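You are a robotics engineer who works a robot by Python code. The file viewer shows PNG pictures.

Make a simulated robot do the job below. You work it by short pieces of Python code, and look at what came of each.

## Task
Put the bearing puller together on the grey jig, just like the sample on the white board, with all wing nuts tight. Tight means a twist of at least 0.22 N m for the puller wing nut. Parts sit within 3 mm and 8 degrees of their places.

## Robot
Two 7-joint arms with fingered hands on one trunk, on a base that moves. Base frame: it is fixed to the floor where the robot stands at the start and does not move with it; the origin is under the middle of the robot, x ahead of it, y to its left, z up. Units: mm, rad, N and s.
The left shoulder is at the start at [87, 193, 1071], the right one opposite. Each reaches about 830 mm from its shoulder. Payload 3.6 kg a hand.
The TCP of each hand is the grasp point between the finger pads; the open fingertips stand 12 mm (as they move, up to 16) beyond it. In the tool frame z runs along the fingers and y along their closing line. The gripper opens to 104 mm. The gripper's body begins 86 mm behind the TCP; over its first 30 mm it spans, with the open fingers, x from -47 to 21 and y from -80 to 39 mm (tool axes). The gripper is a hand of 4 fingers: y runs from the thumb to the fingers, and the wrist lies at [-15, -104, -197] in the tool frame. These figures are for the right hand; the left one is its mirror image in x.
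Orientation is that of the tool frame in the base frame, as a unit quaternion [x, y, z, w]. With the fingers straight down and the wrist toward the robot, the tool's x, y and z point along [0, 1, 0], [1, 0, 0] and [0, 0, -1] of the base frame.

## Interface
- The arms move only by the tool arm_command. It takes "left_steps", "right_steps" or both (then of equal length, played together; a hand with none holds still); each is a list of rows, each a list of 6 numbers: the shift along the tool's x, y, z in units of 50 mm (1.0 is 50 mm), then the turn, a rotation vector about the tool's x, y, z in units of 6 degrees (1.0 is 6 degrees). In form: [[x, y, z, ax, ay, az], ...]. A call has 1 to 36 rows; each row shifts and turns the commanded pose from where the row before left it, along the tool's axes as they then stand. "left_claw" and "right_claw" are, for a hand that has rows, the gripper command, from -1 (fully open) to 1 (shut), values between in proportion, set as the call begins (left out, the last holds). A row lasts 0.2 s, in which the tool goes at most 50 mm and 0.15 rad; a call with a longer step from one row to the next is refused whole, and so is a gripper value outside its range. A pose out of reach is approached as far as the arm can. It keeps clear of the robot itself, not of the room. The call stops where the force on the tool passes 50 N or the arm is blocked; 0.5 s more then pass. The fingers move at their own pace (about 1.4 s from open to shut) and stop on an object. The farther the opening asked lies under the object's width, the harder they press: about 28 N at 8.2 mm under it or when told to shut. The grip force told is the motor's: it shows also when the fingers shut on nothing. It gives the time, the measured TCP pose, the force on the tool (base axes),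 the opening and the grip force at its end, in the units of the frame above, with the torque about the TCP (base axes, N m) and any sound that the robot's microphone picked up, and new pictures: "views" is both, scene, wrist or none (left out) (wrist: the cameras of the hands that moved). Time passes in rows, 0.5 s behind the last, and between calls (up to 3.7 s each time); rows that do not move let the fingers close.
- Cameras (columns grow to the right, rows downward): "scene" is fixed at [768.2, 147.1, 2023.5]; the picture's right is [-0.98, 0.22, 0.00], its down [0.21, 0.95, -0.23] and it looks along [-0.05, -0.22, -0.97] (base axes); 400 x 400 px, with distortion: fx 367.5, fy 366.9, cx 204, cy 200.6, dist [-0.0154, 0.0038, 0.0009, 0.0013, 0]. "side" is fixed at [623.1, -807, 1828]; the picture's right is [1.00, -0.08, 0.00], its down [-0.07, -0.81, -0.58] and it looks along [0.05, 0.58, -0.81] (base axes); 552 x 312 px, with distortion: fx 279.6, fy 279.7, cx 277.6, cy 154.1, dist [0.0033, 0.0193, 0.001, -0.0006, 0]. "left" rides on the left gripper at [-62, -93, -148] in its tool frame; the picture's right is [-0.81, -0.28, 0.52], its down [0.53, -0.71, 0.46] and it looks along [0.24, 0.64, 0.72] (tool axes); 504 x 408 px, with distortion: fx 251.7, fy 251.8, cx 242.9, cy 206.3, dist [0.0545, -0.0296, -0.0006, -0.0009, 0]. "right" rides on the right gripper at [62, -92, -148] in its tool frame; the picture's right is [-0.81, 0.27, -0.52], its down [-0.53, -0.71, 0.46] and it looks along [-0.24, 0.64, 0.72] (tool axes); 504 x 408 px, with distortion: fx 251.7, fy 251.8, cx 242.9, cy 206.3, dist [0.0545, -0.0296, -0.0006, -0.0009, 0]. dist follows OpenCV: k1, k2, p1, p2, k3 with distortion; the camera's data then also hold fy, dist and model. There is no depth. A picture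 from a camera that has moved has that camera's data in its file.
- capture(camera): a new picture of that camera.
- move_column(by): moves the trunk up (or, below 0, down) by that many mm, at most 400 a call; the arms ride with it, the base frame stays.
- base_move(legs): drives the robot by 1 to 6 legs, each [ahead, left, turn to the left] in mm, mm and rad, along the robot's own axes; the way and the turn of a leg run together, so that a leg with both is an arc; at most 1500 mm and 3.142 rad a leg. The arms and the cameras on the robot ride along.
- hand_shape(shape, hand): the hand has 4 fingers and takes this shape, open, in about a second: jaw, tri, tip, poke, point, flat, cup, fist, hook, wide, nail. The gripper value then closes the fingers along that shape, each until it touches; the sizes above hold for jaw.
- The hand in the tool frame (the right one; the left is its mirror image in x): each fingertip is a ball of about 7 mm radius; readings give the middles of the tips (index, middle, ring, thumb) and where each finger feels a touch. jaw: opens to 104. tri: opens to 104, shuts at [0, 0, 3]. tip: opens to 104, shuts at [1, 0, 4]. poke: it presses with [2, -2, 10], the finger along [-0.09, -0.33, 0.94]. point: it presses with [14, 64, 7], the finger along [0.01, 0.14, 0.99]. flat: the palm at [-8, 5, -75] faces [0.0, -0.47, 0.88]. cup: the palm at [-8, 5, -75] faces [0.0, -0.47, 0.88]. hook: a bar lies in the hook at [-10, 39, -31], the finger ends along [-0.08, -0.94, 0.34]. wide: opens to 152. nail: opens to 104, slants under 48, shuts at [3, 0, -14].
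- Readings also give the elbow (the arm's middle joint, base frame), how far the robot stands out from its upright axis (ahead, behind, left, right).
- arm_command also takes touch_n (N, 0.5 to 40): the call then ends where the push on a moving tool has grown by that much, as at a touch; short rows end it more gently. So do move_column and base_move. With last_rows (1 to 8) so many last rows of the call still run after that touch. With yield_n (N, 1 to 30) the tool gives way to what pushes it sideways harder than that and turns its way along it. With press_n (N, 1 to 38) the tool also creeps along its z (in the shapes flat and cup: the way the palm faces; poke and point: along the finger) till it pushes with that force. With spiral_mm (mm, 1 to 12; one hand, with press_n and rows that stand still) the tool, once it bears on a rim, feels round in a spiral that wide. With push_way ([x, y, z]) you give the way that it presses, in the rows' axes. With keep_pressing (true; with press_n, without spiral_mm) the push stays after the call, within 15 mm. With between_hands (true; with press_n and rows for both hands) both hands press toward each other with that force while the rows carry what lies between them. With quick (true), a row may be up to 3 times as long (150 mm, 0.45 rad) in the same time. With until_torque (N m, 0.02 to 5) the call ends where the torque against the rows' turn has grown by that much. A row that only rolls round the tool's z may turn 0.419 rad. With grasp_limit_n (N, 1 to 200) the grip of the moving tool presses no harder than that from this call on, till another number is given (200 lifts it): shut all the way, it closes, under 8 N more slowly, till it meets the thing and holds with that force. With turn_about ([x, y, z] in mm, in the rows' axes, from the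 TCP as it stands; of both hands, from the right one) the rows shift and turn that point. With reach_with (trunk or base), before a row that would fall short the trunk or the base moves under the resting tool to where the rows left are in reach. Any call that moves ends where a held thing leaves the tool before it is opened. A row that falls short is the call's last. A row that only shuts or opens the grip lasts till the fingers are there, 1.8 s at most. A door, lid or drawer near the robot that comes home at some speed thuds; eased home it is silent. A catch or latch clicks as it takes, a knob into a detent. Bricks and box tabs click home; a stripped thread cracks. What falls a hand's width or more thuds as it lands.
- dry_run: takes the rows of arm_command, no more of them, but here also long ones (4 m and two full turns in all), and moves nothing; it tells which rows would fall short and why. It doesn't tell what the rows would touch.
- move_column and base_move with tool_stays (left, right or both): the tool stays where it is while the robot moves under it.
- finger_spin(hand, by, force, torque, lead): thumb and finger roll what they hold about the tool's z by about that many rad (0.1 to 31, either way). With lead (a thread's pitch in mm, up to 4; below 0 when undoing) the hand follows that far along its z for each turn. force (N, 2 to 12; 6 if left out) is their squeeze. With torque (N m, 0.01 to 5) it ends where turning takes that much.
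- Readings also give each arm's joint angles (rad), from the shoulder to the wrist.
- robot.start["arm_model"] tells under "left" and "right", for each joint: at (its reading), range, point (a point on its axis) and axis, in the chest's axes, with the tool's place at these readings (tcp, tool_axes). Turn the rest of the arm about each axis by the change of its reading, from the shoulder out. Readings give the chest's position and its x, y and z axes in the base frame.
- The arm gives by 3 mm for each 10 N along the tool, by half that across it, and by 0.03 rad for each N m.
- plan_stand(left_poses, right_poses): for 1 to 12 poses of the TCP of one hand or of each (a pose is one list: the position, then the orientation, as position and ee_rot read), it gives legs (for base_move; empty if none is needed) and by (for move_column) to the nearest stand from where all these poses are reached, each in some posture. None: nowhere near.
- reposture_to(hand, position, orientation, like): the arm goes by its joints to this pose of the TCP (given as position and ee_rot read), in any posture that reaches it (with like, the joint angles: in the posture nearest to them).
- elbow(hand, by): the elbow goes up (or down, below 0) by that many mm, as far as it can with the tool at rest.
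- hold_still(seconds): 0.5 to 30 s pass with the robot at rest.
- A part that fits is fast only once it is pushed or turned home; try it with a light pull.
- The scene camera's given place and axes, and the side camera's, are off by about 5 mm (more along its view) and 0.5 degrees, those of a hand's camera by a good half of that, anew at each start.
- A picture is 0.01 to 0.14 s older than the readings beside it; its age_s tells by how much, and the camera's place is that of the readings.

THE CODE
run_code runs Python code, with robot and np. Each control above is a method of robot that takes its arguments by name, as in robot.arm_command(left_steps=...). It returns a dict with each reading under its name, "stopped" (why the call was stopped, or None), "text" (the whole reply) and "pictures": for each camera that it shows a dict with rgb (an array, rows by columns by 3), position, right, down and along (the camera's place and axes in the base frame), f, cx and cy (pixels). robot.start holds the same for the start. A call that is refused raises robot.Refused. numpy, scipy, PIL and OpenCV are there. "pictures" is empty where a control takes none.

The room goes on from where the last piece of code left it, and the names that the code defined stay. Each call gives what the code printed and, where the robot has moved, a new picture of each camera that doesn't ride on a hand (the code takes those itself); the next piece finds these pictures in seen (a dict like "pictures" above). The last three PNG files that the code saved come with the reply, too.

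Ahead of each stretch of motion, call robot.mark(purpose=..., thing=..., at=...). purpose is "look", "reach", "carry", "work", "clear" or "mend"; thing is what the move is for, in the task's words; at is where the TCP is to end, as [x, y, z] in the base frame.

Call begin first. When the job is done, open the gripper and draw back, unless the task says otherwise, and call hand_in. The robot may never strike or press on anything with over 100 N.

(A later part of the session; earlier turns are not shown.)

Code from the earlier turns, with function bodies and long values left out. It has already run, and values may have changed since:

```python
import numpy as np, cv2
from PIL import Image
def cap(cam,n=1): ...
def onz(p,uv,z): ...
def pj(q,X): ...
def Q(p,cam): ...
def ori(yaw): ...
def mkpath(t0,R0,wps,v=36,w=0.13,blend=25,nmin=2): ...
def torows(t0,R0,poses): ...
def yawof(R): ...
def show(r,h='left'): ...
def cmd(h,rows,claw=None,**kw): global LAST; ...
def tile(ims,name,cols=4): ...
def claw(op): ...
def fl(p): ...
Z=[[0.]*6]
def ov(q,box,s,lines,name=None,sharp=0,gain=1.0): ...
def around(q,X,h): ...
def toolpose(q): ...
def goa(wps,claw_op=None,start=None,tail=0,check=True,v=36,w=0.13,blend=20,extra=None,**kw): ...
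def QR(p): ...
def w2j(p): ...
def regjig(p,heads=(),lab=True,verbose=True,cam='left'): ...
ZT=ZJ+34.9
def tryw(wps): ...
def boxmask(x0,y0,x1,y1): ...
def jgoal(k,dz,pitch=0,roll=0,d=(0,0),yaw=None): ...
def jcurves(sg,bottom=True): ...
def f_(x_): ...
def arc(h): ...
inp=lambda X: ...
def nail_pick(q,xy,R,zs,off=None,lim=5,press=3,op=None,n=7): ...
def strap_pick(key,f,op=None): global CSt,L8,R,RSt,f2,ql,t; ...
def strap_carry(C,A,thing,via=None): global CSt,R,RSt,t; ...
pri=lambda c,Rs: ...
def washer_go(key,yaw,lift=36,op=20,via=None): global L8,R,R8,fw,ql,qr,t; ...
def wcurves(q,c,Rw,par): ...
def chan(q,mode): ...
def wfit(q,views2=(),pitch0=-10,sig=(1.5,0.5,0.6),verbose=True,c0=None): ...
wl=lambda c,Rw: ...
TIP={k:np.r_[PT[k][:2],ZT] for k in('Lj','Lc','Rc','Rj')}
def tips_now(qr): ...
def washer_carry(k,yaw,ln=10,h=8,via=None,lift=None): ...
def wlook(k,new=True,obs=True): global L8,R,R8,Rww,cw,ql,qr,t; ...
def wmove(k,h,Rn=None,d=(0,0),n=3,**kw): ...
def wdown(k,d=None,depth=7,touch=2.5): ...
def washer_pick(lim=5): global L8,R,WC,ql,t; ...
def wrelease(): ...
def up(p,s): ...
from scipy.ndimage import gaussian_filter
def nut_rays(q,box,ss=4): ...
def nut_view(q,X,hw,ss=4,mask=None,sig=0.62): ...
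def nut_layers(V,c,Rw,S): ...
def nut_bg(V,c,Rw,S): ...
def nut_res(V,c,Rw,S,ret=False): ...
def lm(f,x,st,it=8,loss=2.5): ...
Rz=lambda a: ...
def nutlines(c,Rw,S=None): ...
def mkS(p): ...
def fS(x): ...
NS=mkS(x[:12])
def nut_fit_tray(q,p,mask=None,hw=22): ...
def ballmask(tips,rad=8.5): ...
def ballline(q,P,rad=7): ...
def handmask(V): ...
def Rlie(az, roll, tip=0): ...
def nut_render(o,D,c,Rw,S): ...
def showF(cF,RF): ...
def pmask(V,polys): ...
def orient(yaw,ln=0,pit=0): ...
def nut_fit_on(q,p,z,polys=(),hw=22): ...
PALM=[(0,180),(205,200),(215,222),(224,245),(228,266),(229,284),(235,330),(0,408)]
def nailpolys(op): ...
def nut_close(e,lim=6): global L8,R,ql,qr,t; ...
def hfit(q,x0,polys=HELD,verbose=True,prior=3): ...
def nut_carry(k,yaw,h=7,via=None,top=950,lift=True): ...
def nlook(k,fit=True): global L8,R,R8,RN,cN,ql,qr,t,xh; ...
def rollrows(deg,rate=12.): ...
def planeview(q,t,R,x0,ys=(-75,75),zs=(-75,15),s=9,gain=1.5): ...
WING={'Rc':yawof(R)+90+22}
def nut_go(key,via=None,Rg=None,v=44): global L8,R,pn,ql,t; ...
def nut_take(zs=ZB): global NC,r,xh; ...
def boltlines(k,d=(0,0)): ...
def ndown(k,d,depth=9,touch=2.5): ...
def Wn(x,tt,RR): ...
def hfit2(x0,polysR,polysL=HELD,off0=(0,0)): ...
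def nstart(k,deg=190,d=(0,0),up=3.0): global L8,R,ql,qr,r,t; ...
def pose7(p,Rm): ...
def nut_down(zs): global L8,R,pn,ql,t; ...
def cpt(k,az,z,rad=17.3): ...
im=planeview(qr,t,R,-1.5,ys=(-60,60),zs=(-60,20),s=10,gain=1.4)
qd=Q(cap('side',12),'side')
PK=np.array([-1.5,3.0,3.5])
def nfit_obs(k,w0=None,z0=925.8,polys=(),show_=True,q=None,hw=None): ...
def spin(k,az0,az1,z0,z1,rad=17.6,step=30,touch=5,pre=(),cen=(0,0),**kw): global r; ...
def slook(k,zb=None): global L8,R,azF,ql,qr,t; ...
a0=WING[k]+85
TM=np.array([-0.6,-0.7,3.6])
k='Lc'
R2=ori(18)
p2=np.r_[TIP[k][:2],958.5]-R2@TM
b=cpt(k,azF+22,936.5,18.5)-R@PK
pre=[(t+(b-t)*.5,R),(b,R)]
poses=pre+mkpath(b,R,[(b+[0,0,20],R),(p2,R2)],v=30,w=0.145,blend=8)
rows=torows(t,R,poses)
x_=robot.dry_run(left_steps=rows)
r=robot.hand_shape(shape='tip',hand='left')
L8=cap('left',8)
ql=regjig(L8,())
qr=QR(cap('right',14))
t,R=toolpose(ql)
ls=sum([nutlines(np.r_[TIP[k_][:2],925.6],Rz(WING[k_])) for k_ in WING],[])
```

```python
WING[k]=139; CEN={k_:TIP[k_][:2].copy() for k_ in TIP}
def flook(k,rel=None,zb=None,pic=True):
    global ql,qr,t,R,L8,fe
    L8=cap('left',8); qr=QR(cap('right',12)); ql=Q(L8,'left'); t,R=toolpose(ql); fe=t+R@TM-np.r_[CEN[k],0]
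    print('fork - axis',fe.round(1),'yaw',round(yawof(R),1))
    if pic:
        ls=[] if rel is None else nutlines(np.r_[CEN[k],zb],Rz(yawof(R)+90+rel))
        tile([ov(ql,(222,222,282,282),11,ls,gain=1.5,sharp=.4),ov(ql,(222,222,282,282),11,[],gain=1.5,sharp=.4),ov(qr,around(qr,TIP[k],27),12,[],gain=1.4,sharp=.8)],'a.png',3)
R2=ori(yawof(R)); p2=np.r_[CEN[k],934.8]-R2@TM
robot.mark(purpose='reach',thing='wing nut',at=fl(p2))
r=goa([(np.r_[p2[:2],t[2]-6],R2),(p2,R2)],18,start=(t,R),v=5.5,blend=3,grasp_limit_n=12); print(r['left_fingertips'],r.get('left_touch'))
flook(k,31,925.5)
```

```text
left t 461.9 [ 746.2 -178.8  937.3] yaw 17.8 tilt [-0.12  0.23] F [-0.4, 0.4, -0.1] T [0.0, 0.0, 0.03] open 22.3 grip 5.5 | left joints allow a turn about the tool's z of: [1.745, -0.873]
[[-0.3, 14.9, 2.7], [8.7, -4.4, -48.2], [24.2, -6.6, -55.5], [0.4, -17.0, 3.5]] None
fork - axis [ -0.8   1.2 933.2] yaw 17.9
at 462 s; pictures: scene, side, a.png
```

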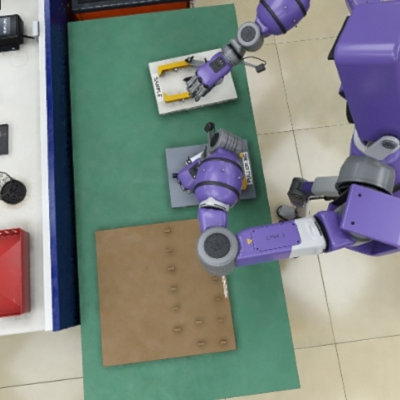

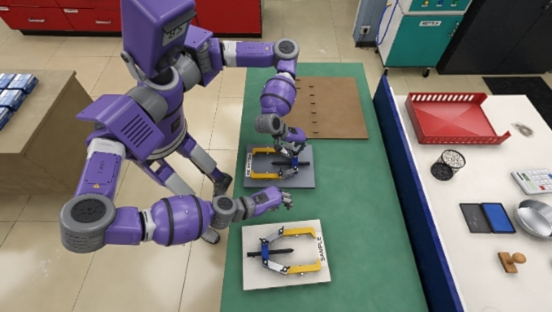

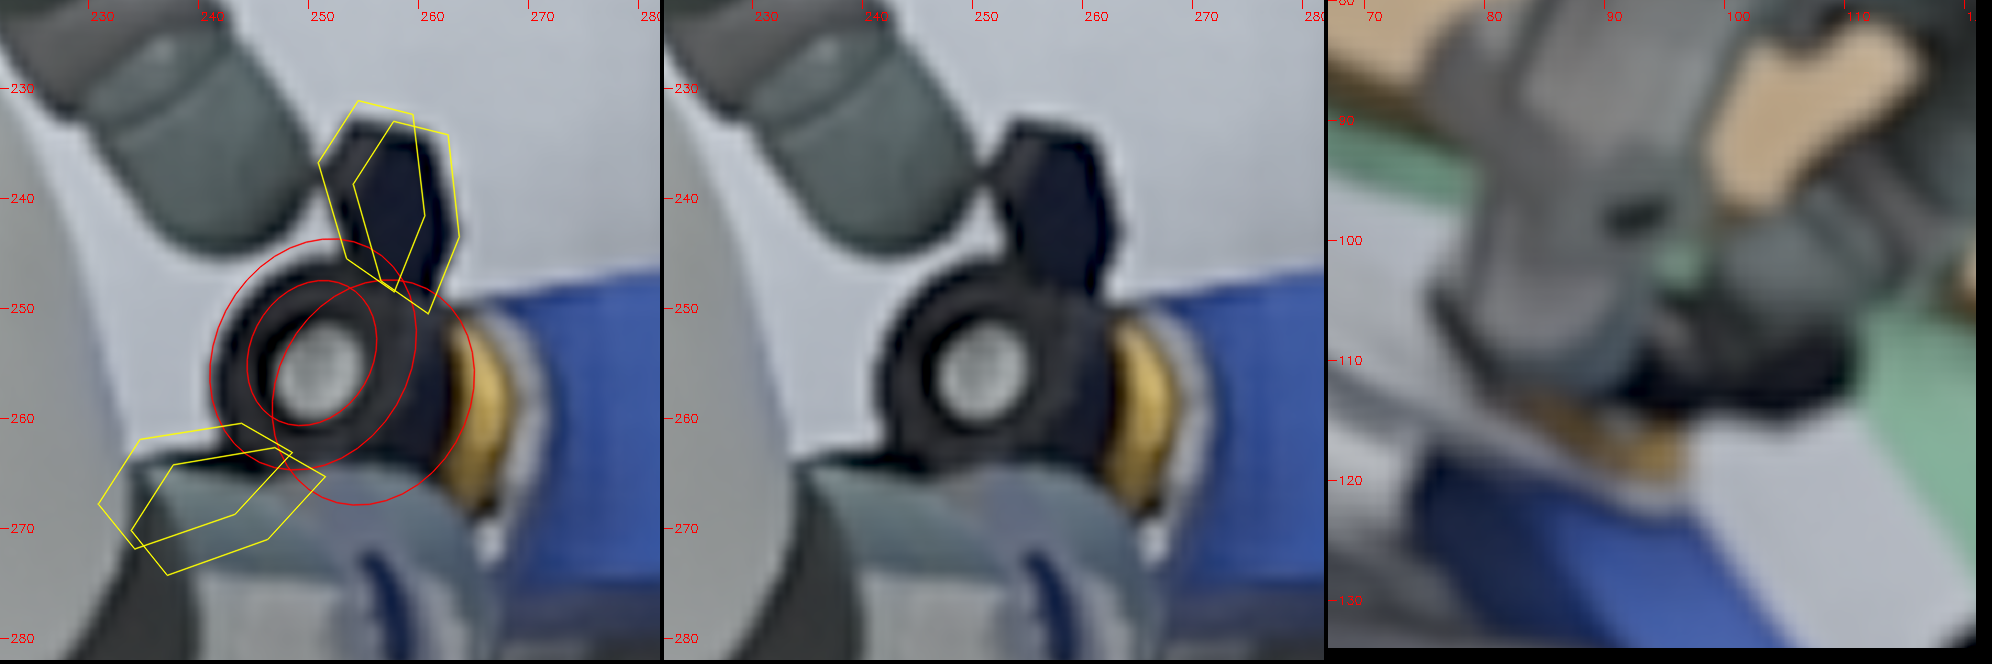

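```python
def tipfit(q,k,guess=None):
    u=pj(q,np.r_[CEN[k],ZT] if guess is None else guess)[0]; g=gaussian_filter(q['f32'].mean(2),0.6); x0,y0=int(u[0])-9,int(u[1])-9; W=g[y0:y0+19,x0:x0+19]
    best=None; Y,X=np.mgrid[0:19,0:19]
    for cy in np.arange(5,13.1,.25):
        for cx in np.arange(5,13.1,.25):
            d=np.hypot((X-cx)/.93,(Y-cy)/1.05); s=W[d<3.2].mean()-W[(d>4.6)&(d<6.3)].mean()*1.5
            if best is None or s>best[0]: best=(s,cx,cy)
    uv=np.array([[x0+best[1],y0+best[2]]]); return onz(q,uv,ZT)[0],uv[0],best[0]
def stroke(k,deg,rate=14,op=None,wait=0,ut=0.14,d=None,**kw):
    global r
    rows=([] if d is None else [[float(v) for v in R.T@np.array(d,float)/50]+[0,0,0]])+Z*wait+rollrows(deg,rate)
    x_=robot.dry_run(left_steps=rows); assert 'every row' in x_['text'],x_['text']
    if ut: kw['until_torque']=ut
    r=cmd('left',rows,claw=None if op is None else claw(op),turn_about=[float(TM[0]),float(TM[1]),0.],**kw); print(len(rows),'touch',r.get('left_touch'),r['left_fingertips'][0],r['left_fingertips'][3],r['left_joint angles'])
b,uv,s=tipfit(ql,k); print(b,uv,s,'fork - tip',(t+R@TM-b).round(1))
robot.mark(purpose='work',thing='wing nut',at=fl(t))
stroke(k,226,13,d=[0.2,-0.9,0.8]); flook(k,45,924.5); b,uv,s=tipfit(ql,k); print(b,uv,s,'fork - tip',(t+R@TM-b).round(1))
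```

```text
[ 746.22417641 -179.7288833   932.3416125 ] [251.   256.25] 70.41832746886456 fork - tip [0.4 0.9 0.8]
left t 466.4 [ 746.9 -180.8  937.7] yaw 151.8 tilt [-0.27  0.24] F [-0.3, -0.4, 1.2] T [-0.02, 0.01, 0.06] open 18.0 grip 0.9 | left joints allow a turn about the tool's z of: [0.873, -2.094]
20 touch [[-5.1, 11.1, 4.4], None, None, [4.7, -12.1, 2.1]] [0.3, 15.1, 3.5] [-1.2, -15.7, 3.1] [1.969, 0.447, -1.801, 1.173, 2.101, -1.812, -2.356]
fork - axis [  0.2   1.1 935.7] yaw 151.8
[ 745.48274804 -179.15794934  932.3416125 ] [249.5 256. ] 69.54527229055525 fork - tip [2.1 0.3 3.3]
at 466 s; pictures: scene, side, a.png
```

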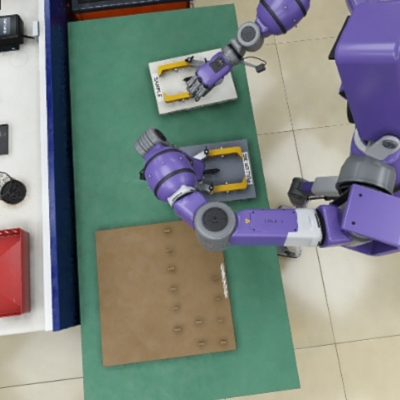

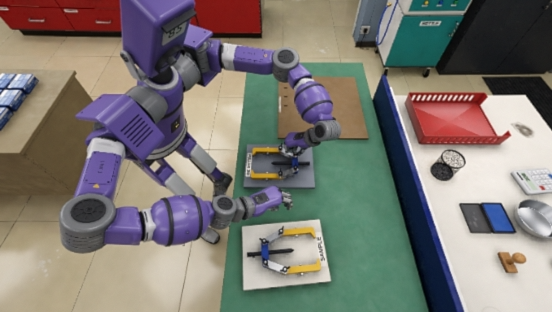

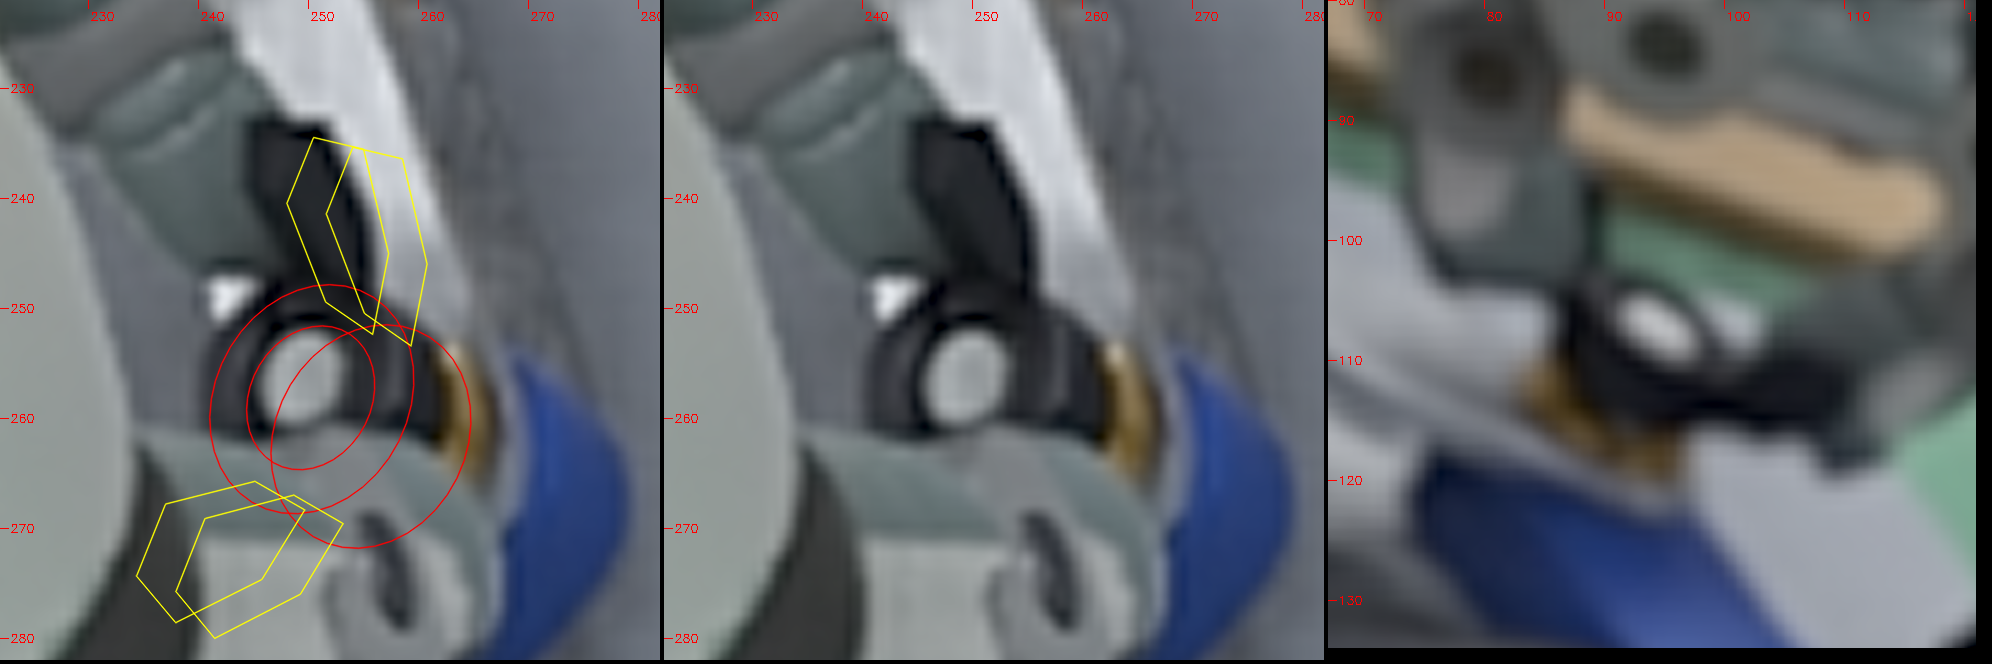

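```python
def back(k,deg=196,rate=16):
    stroke(k,-deg,rate,op=42,ut=None)
def relfit(k,rel0,zb):
    """wing direction from the hand camera"""
    V=nut_view(ql,np.r_[CEN[k],zb+8],24,ss=3); V['mask']=pmask(V,[PALM,[(215,205),(246,205),(250,228),(244,238),(228,236)],[(232,274),(262,272),(280,290),(280,330),(225,330)]])
    x=np.r_[CEN[k],yawof(R)+90+rel0]
    for rep in range(3):
        nut_bg(V,np.r_[x[:2],zb],Rz(x[2]),NS); x,sd,rms=lm(lambda x:nut_res(V,np.r_[x[:2],zb],Rz(x[2]),NS),x,[.4,.4,2],it=3)
    print('nut',(x[:2]-CEN[k]).round(1),'wings',round(x[2]%180,1),'rel',round((x[2]-yawof(R))%180-90,1)); return x
back(k); flook(k,41,924.0); b,uv,s=tipfit(ql,k); print(uv,'fork - tip',(t+R@TM-b).round(1))
```

```text
left t 469.7 [ 747.2 -180.2  937.4] yaw -11.6 tilt [ 0.07 -0.09] F [0.3, 0.1, -1.0] T [0.02, 0.03, -0.01] open 40.1 grip 0.1 | left joints allow a turn about the tool's z of: [4.363, -1.396]
14 touch None [0.5, 28.4, 4.0] [-1.1, -28.9, 3.9] [1.981, 0.803, -1.824, 2.18, 0.773, -1.508, 1.834]
fork - axis [ -0.4  -0.1 935.2] yaw -11.7
[251.  257.5] fork - tip [ 0.3 -0.4  2.9]
at 470 s; pictures: scene, side, a.png
```

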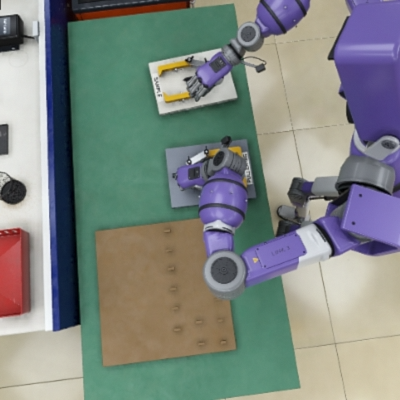

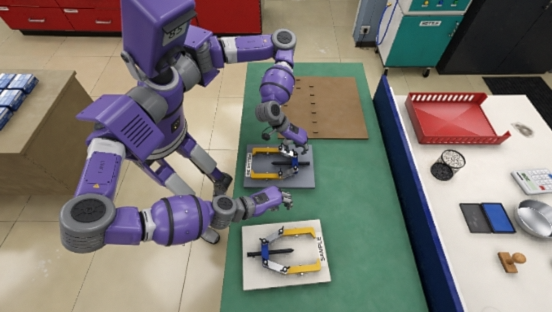

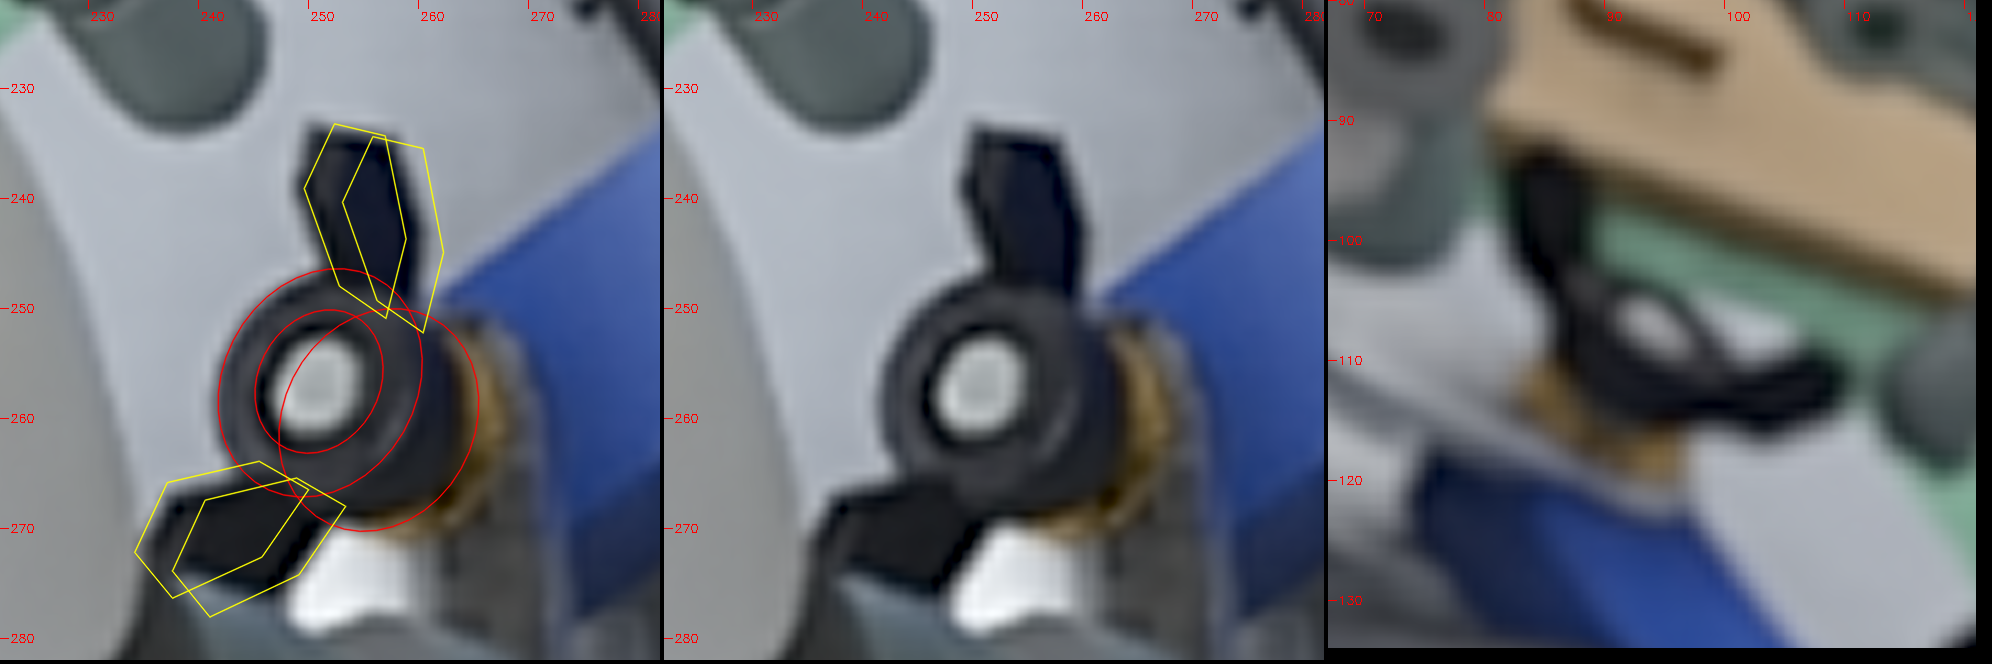

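```python
def gap_view(k,zbs=(920.5,)):
    ims=[ov(ql,around(ql,np.r_[CEN[k],928],22),13,[],gain=1.6,sharp=.4),ov(qr,around(qr,np.r_[CEN[k],928],16),18,[],gain=1.5,sharp=.8)]
    return ims
def drive(k,zmid,deg=196,rate=13,ut=0.14):
    b,uv,s=tipfit(ql,k); f=t+R@TM; e=0.5*(f[:2]-b[:2])+0.5*(f[:2]-CEN[k]) if s>25 else f[:2]-CEN[k]
    d=np.r_[-np.clip(e,-2,2)*(np.linalg.norm(e)>0.7)*0.8,np.clip(zmid-f[2],-2.5,1)]; print('correct',d.round(1))
    stroke(k,deg,rate,op=18,ut=ut,d=d)
IM=[]
drive(k,933.2)
if r['stopped'] is None:
    back(k); flook(k,pic=False); IM+=gap_view(k); drive(k,932.2)
    if r['stopped'] is None: back(k); flook(k,pic=False); IM+=gap_view(k)
if r['stopped'] is not None: flook(k,pic=False); IM+=gap_view(k)
tile(IM,'a.png',2)
```

```text
correct [ 0.  0. -2.]
left t 473.6 [ 745.  -180.5  936. ] yaw 151.8 tilt [-0.37  0.18] F [0.8, -0.1, -0.5] T [-0.01, 0.02, 0.05] open 17.5 grip 0.7 | left joints allow a turn about the tool's z of: [0.873, -2.094]
18 touch [[-5.1, 13.5, 3.6], None, None, [3.9, -14.3, 3.5]] [0.2, 16.4, 4.1] [-0.3, -17.6, 2.4] [1.941, 0.447, -1.763, 1.169, 2.075, -1.826, -2.346]
left t 477.0 [ 746.1 -179.8  936.2] yaw -11.9 tilt [-0.06  0.25] F [0.3, -0.4, 0.1] T [0.03, 0.0, 0.02] open 40.4 grip 0.0 | left joints allow a turn about the tool's z of: [4.363, -1.396]
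14 touch None [0.4, 27.6, 4.2] [0.8, -28.7, 2.7] [1.965, 0.799, -1.826, 2.171, 0.764, -1.501, 1.829]
fork - axis [ -0.6   0.3 933.4] yaw -12.0
correct [ 0.7  0.1 -1.2]
left t 481.1 [ 747.6 -180.8  933.8] yaw 152.2 tilt [0. 0.] F [-0.5, 0.2, 1.1] T [0.0, 0.0, 0.02] open 15.5 grip 1.0 | left joints allow a turn about the tool's z of: [0.873, -2.094]
18 touch [[-3.7, 10.7, 3.6], None, None, [4.2, -10.7, 1.8]] [-0.6, 14.0, 4.5] [-0.8, -13.8, 2.0] [1.946, 0.447, -1.775, 1.169, 2.077, -1.812, -2.346]
left t 484.6 [ 748.  -180.4  935.6] yaw -11.9 tilt [-0.07  0.09] F [0.8, -0.6, -0.9] T [-0.02, -0.01, 0.01] open 40.5 grip 0.0 | left joints allow a turn about the tool's z of: [4.363, -1.396]
14 touch None [0.5, 28.1, 4.0] [0.5, -29.3, 3.0] [1.927, 0.81, -1.775, 2.173, 0.752, -1.522, 1.806]
fork - axis [ -0.9  -0.6 931.9] yaw -11.9
at 485 s; pictures: scene, side, a.png
```

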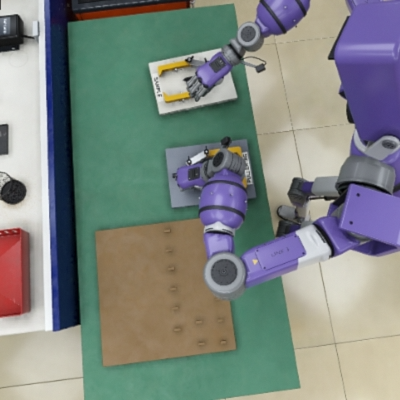

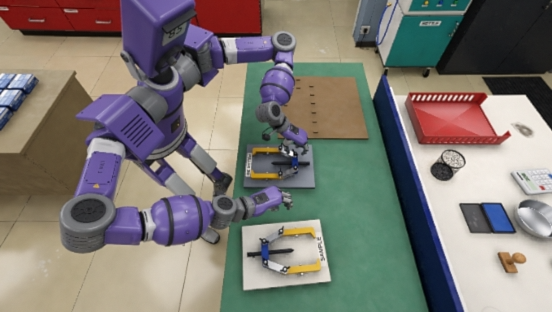

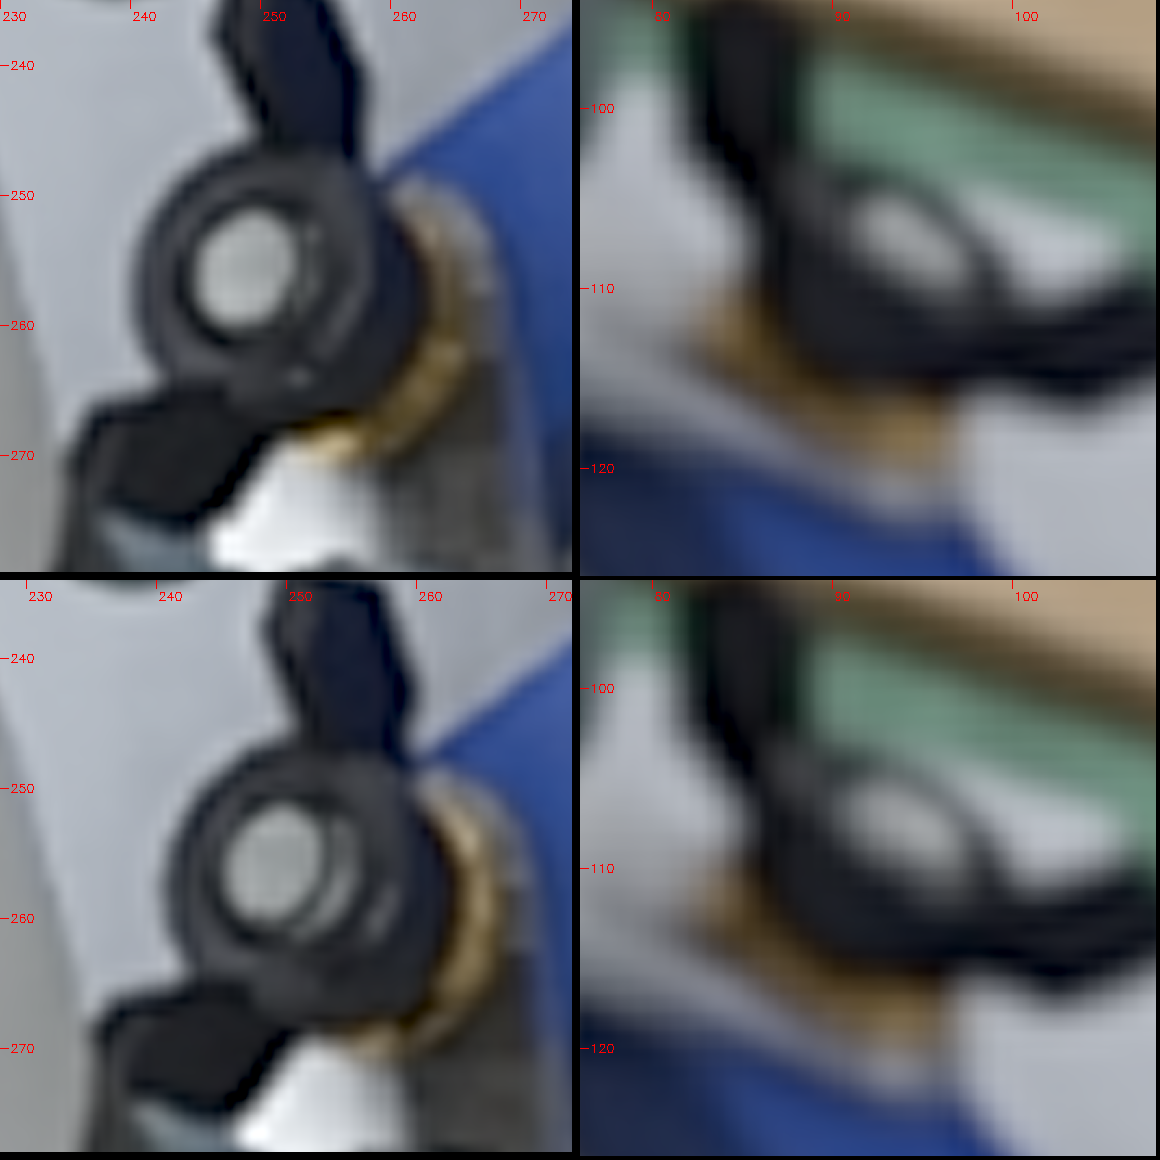

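```python
NST={'Lc':3}
def run_down(k,zs,rates):
    IM=[]
    for z_,rate in zip(zs,rates):
        drive(k,z_,rate=rate,ut=0.13); NST[k]=NST.get(k,0)+1
        if r['stopped'] is not None: break
        back(k); flook(k,pic=False); IM+=gap_view(k)
    if r['stopped'] is not None: flook(k,pic=False); IM+=gap_view(k)
    tile(IM[-6:],'a.png',2); print('strokes',NST[k])
run_down(k,[931.3,930.6,930.0],[13,13,11])
```

```text
correct [ 0.   0.  -0.6]
left t 489.3 [ 746.5 -179.9  933.3] yaw 152.1 tilt [0.02 0.41] F [-0.5, -1.1, 0.2] T [-0.01, 0.0, 0.01] open 18.6 grip 1.4 | left joints allow a turn about the tool's z of: [0.873, -4.887]
18 touch [[-4.7, 12.2, 2.7], None, None, [4.9, -11.1, 3.6]] [-0.3, 15.3, 2.7] [-1.5, -16.5, 2.4] [1.923, 0.45, -1.74, 1.171, 2.047, -1.831, -2.337]
left t 492.6 [ 748.3 -178.2  934.2] yaw -11.8 tilt [-0.16  0.02] F [-0.1, 0.0, -0.4] T [0.0, 0.0, 0.02] open 41.0 grip 0.0 | left joints allow a turn about the tool's z of: [4.363, -1.396]
14 touch None [-0.5, 27.9, 4.4] [0.4, -29.2, 2.8] [1.916, 0.812, -1.773, 2.173, 0.744, -1.52, 1.808]
fork - axis [ -1.4  -0.3 931.3] yaw -11.8
correct [ 0.9  0.2 -0.7]
left t 496.7 [ 748.1 -180.3  933.6] yaw 152.1 tilt [-0.28  0.24] F [-1.1, -0.5, 0.0] T [-0.03, 0.0, 0.03] open 13.9 grip 0.5 | left joints allow a turn about the tool's z of: [0.873, -4.887]
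18 touch [[-4.1, 12.2, 4.7], None, None, [6.2, -12.1, 3.0]] [-0.3, 15.0, 4.0] [0.3, -17.0, 2.8] [1.93, 0.445, -1.758, 1.154, 2.063, -1.827, -2.353]
left t 500.0 [ 748.5 -179.8  933.6] yaw -12.0 tilt [ 0.07 -0.09] F [-0.1, -0.8, -0.9] T [0.01, 0.0, 0.0] open 40.2 grip 0.1 | left joints allow a turn about the tool's z of: [4.363, -1.396]
14 touch None [0.0, 27.6, 3.4] [0.9, -29.4, 2.8] [1.92, 0.813, -1.775, 2.171, 0.745, -1.515, 1.803]
fork - axis [  0.9   0.6 930.7] yaw -11.9
correct [-1.   0.2 -0.7]
left t 504.6 [ 746.7 -181.   934.6] yaw 152.1 tilt [-0.31  0.08] F [0.2, 0.4, 0.6] T [-0.01, 0.02, 0.01] open 14.2 grip 0.3 | left joints allow a turn about the tool's z of: [0.873, -4.887]
21 touch [[-5.6, 11.0, 4.4], None, None, [4.8, -12.6, 2.6]] [0.0, 13.9, 4.7] [-0.3, -16.0, 3.0] [1.934, 0.452, -1.754, 1.171, 2.065, -1.822, -2.346]
left t 507.7 [ 747.1 -181.2  933.5] yaw -11.9 tilt [-0.23  0.11] F [0.1, -0.1, -0.7] T [0.0, 0.03, -0.01] open 39.3 grip 0.1 | left joints allow a turn about the tool's z of: [4.363, -1.396]
14 touch None [0.2, 27.5, 4.1] [-0.2, -29.4, 2.9] [1.923, 0.806, -1.777, 2.171, 0.749, -1.522, 1.812]
fork - axis [ -0.9  -0.8 933.3] yaw -11.9
strokes 6
at 508 s; pictures: scene, side, a.png
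```

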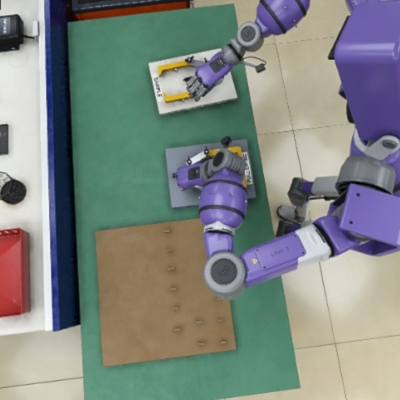

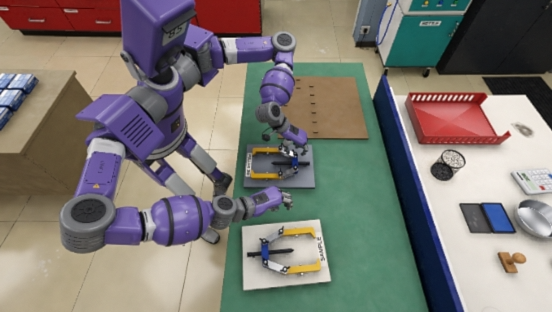

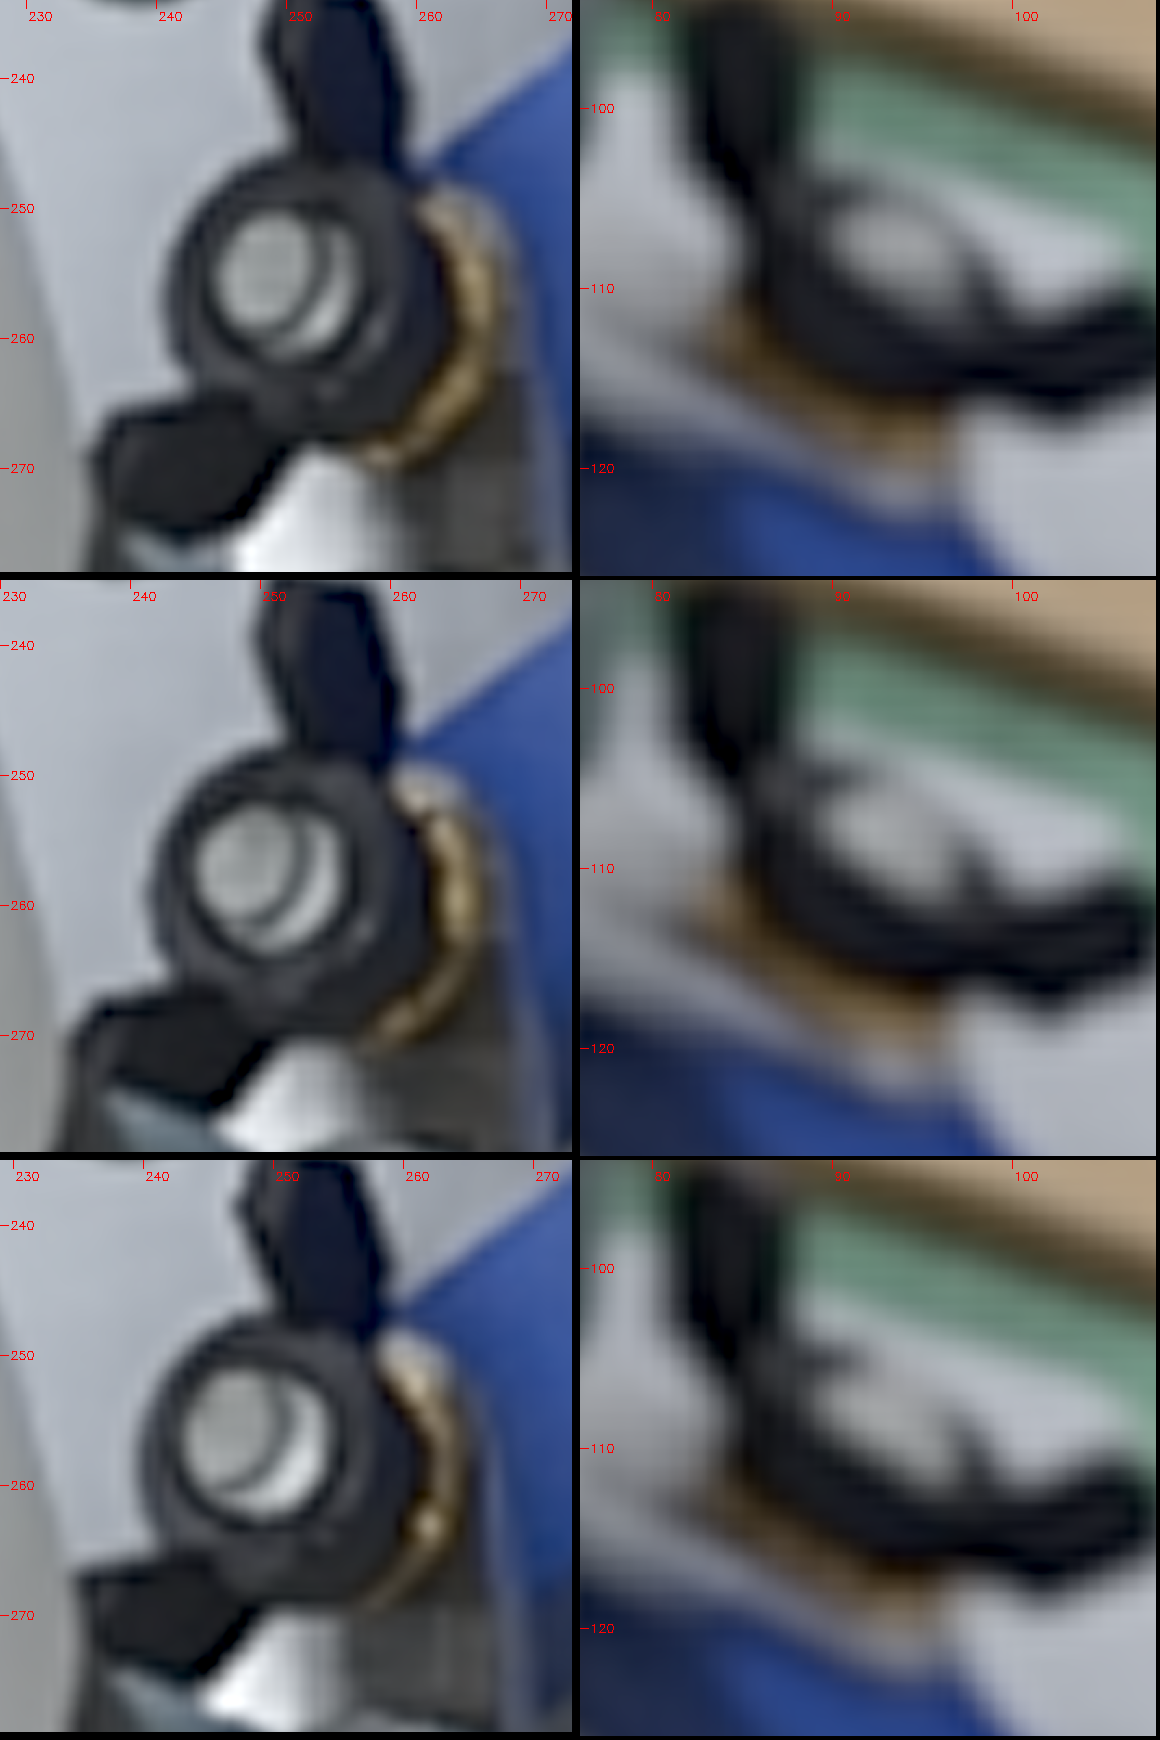

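```python
def drive(k,dz,deg=196,rate=13,ut=0.14):
    b,uv,s=tipfit(ql,k); f=t+R@TM; e=0.5*(f[:2]-b[:2])+0.5*(f[:2]-CEN[k]) if s>25 else f[:2]-CEN[k]
    d=np.r_[-np.clip(e,-2,2)*(np.linalg.norm(e)>1.0)*0.7,dz]; print('correct',d.round(1))
    stroke(k,deg,rate,op=18,ut=ut,d=d)
run_down(k,[0,0],[10,10])
```

```text
correct [-0.  0.  0.]
left t 513.3 [ 747.2 -181.7  933.1] yaw -164.7 tilt [-0.34  0.12] F [-0.2, -0.4, -0.6] T [-0.01, -0.02, 0.08] open 17.4 grip 0.5 | left joints allow a turn about the tool's z of: [1.571, -4.189] / stopped in row 19 (left hand): the torque grew by the amount asked; the commanded pose is now the measured one
23 touch [[-5.1, 14.4, 4.1], None, None, [3.7, -14.9, 3.2]] [-0.2, 16.7, 3.5] [-2.7, -17.1, 3.5] [1.909, 0.67, -1.703, 1.326, 2.203, -1.471, -1.754]
fork - axis [  1.5  -1.  930.7] yaw -164.6
strokes 7
at 513 s; pictures: scene, side, a.png
```

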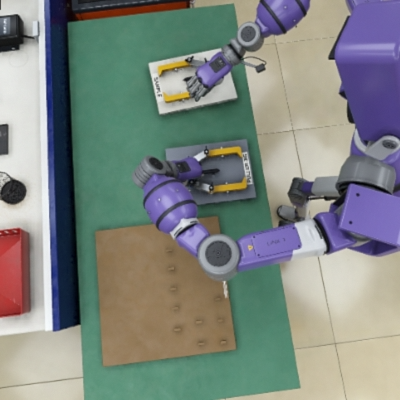

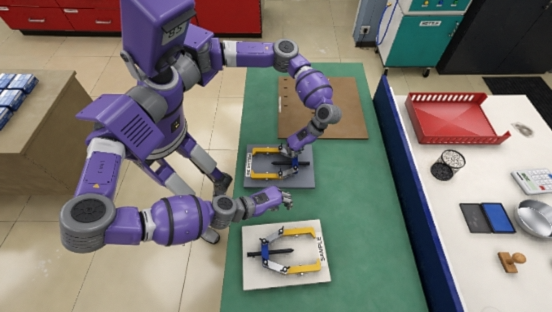

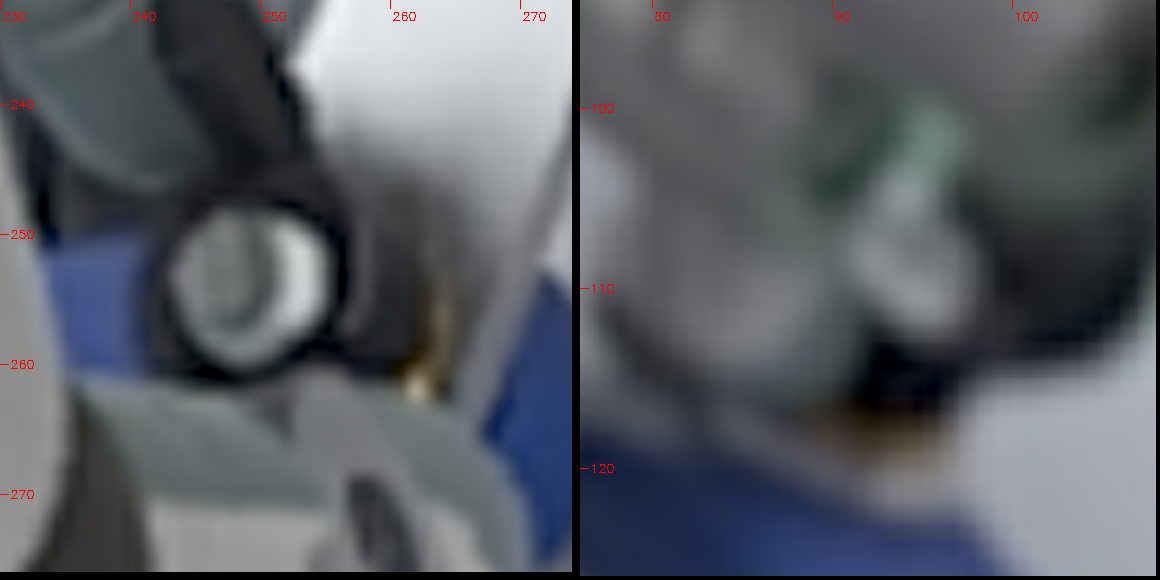

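```python
def tighten(k,dz=-1.2,grow=0.24,deg=66,rate=3.0,op=11,lim=16):
    global r
    f=t+R@TM; b,uv,s=tipfit(ql,k)
    rows=[[float(v) for v in R.T@np.array([0,0,dz])/50]+[0,0,0]]+Z*2+[[0,0,0,0,0,rate/6]]*int(deg/rate)
    x_=robot.dry_run(left_steps=rows); assert 'every row' in x_['text'],x_['text']
    y0=yawof(R); r=cmd('left',rows,claw=claw(op),grasp_limit_n=lim,until_torque=grow,turn_about=[float(TM[0]),float(TM[1]),0.])
    print('touch',r.get('left_touch'),r['left_fingertips'][0],r['left_fingertips'][3])
    flook(k,pic=False); print('turned',round((y0-yawof(R))%360,1))
    tile([ov(ql,(222,222,282,282),11,[],gain=1.6,sharp=.4),ov(qr,around(qr,TIP[k],27),12,[],gain=1.4,sharp=.8)],'a.png',2)
tighten(k)
r2=robot.hold_still(seconds=0.5); print(r2['left_ft_torque'],r2.get('left_mean force'),r2['left_opening'],r2['left_finger_force'])
```

```text
left t 520.9 [ 744.5 -182.6  933.9] yaw 146.5 tilt [-0.82 -0.18] F [-1.0, -1.9, -0.3] T [0.01, 0.04, 0.22] open 9.8 grip 2.9 | left joints allow a turn about the tool's z of: [0.873, -4.887] / stopped in row 21 (left hand): the torque grew by the amount asked; the commanded pose is now the measured one
touch [[-5.2, 13.6, 2.0], None, None, [-1.6, -13.0, -0.6]] [0.6, 12.9, 4.7] [-7.6, -13.0, 3.0]
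fork - axis [ -1.2  -1.6 931.8] yaw 146.5
turned 49.0
[-0.02, 0.01, 0.22] [-1.37, -2.61, -0.01] 11.3 2.9
at 521 s; pictures: scene, side, a.png
```

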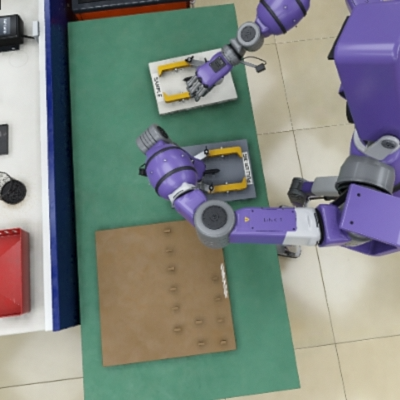

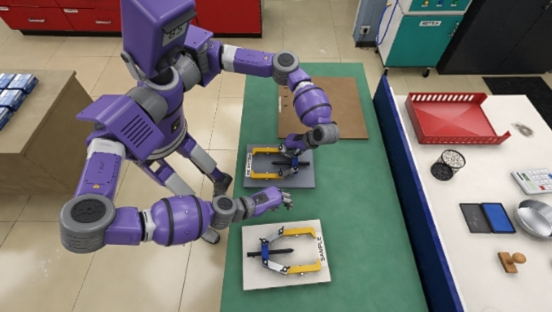

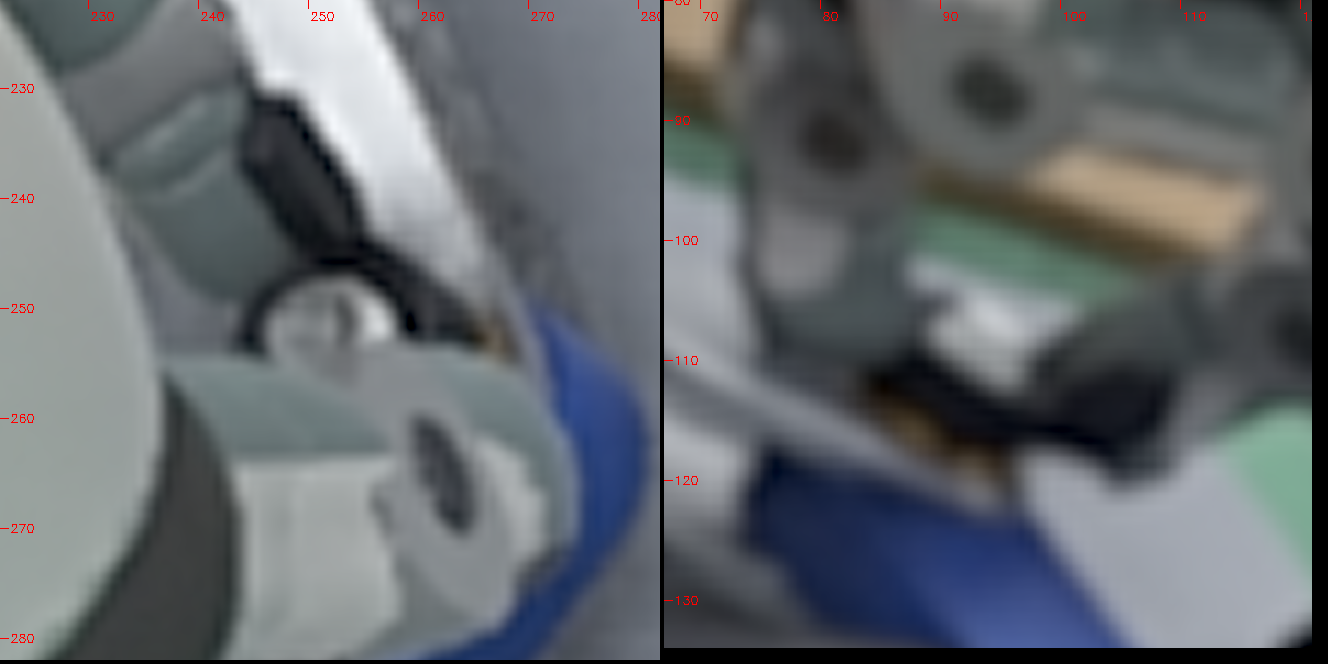

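```python
def more(k,grow,dx=2.0,deg=36,rate=2.4,yc=3.0):
    global r
    rows=[[dx/50,0,0,0,0,0]]+[[0,0,0,0,0,rate/6]]*int(deg/rate); y0=yawof(R)
    x_=robot.dry_run(left_steps=rows); assert 'every row' in x_['text'],x_['text']
    r=cmd('left',rows,until_torque=grow,turn_about=[-2.0,yc,0.]); print('touch',r.get('left_touch'),r['left_fingertips'][0],r['left_fingertips'][3])
    flook(k,pic=False); print('turned',round((y0-yawof(R))%360,1))
    tile([ov(ql,(222,222,282,282),11,[],gain=1.6,sharp=.4),ov(qr,around(qr,TIP[k],27),12,[],gain=1.4,sharp=.8)],'a.png',2)
more(k,0.11)
r2=robot.hold_still(seconds=0.5); print(r2['left_ft_torque'],r2.get('left_mean force'),r2['left_opening'],r2['left_finger_force'])
```

```text
left t 523.5 [ 745.  -184.9  932.3] yaw 137.6 tilt [-0.93 -0.16] F [-0.2, 0.7, 0.0] T [-0.01, 0.01, 0.27] open 11.3 grip 1.8 | left joints allow a turn about the tool's z of: [0.698, -5.061] / stopped in row 6 (left hand): the torque grew by the amount asked; the commanded pose is now the measured one
touch [[-4.9, 16.3, -0.2], None, None, [-3.9, -13.3, -1.9]] [-0.2, 14.5, 4.8] [-10.1, -11.8, 2.6]
fork - axis [ -3.   -5.6 930.5] yaw 137.7
turned 8.7
[-0.03, 0.04, 0.3] [0.12, 0.8, 0.02] 12.3 2.5
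at 524 s; pictures: scene, side, a.png
```

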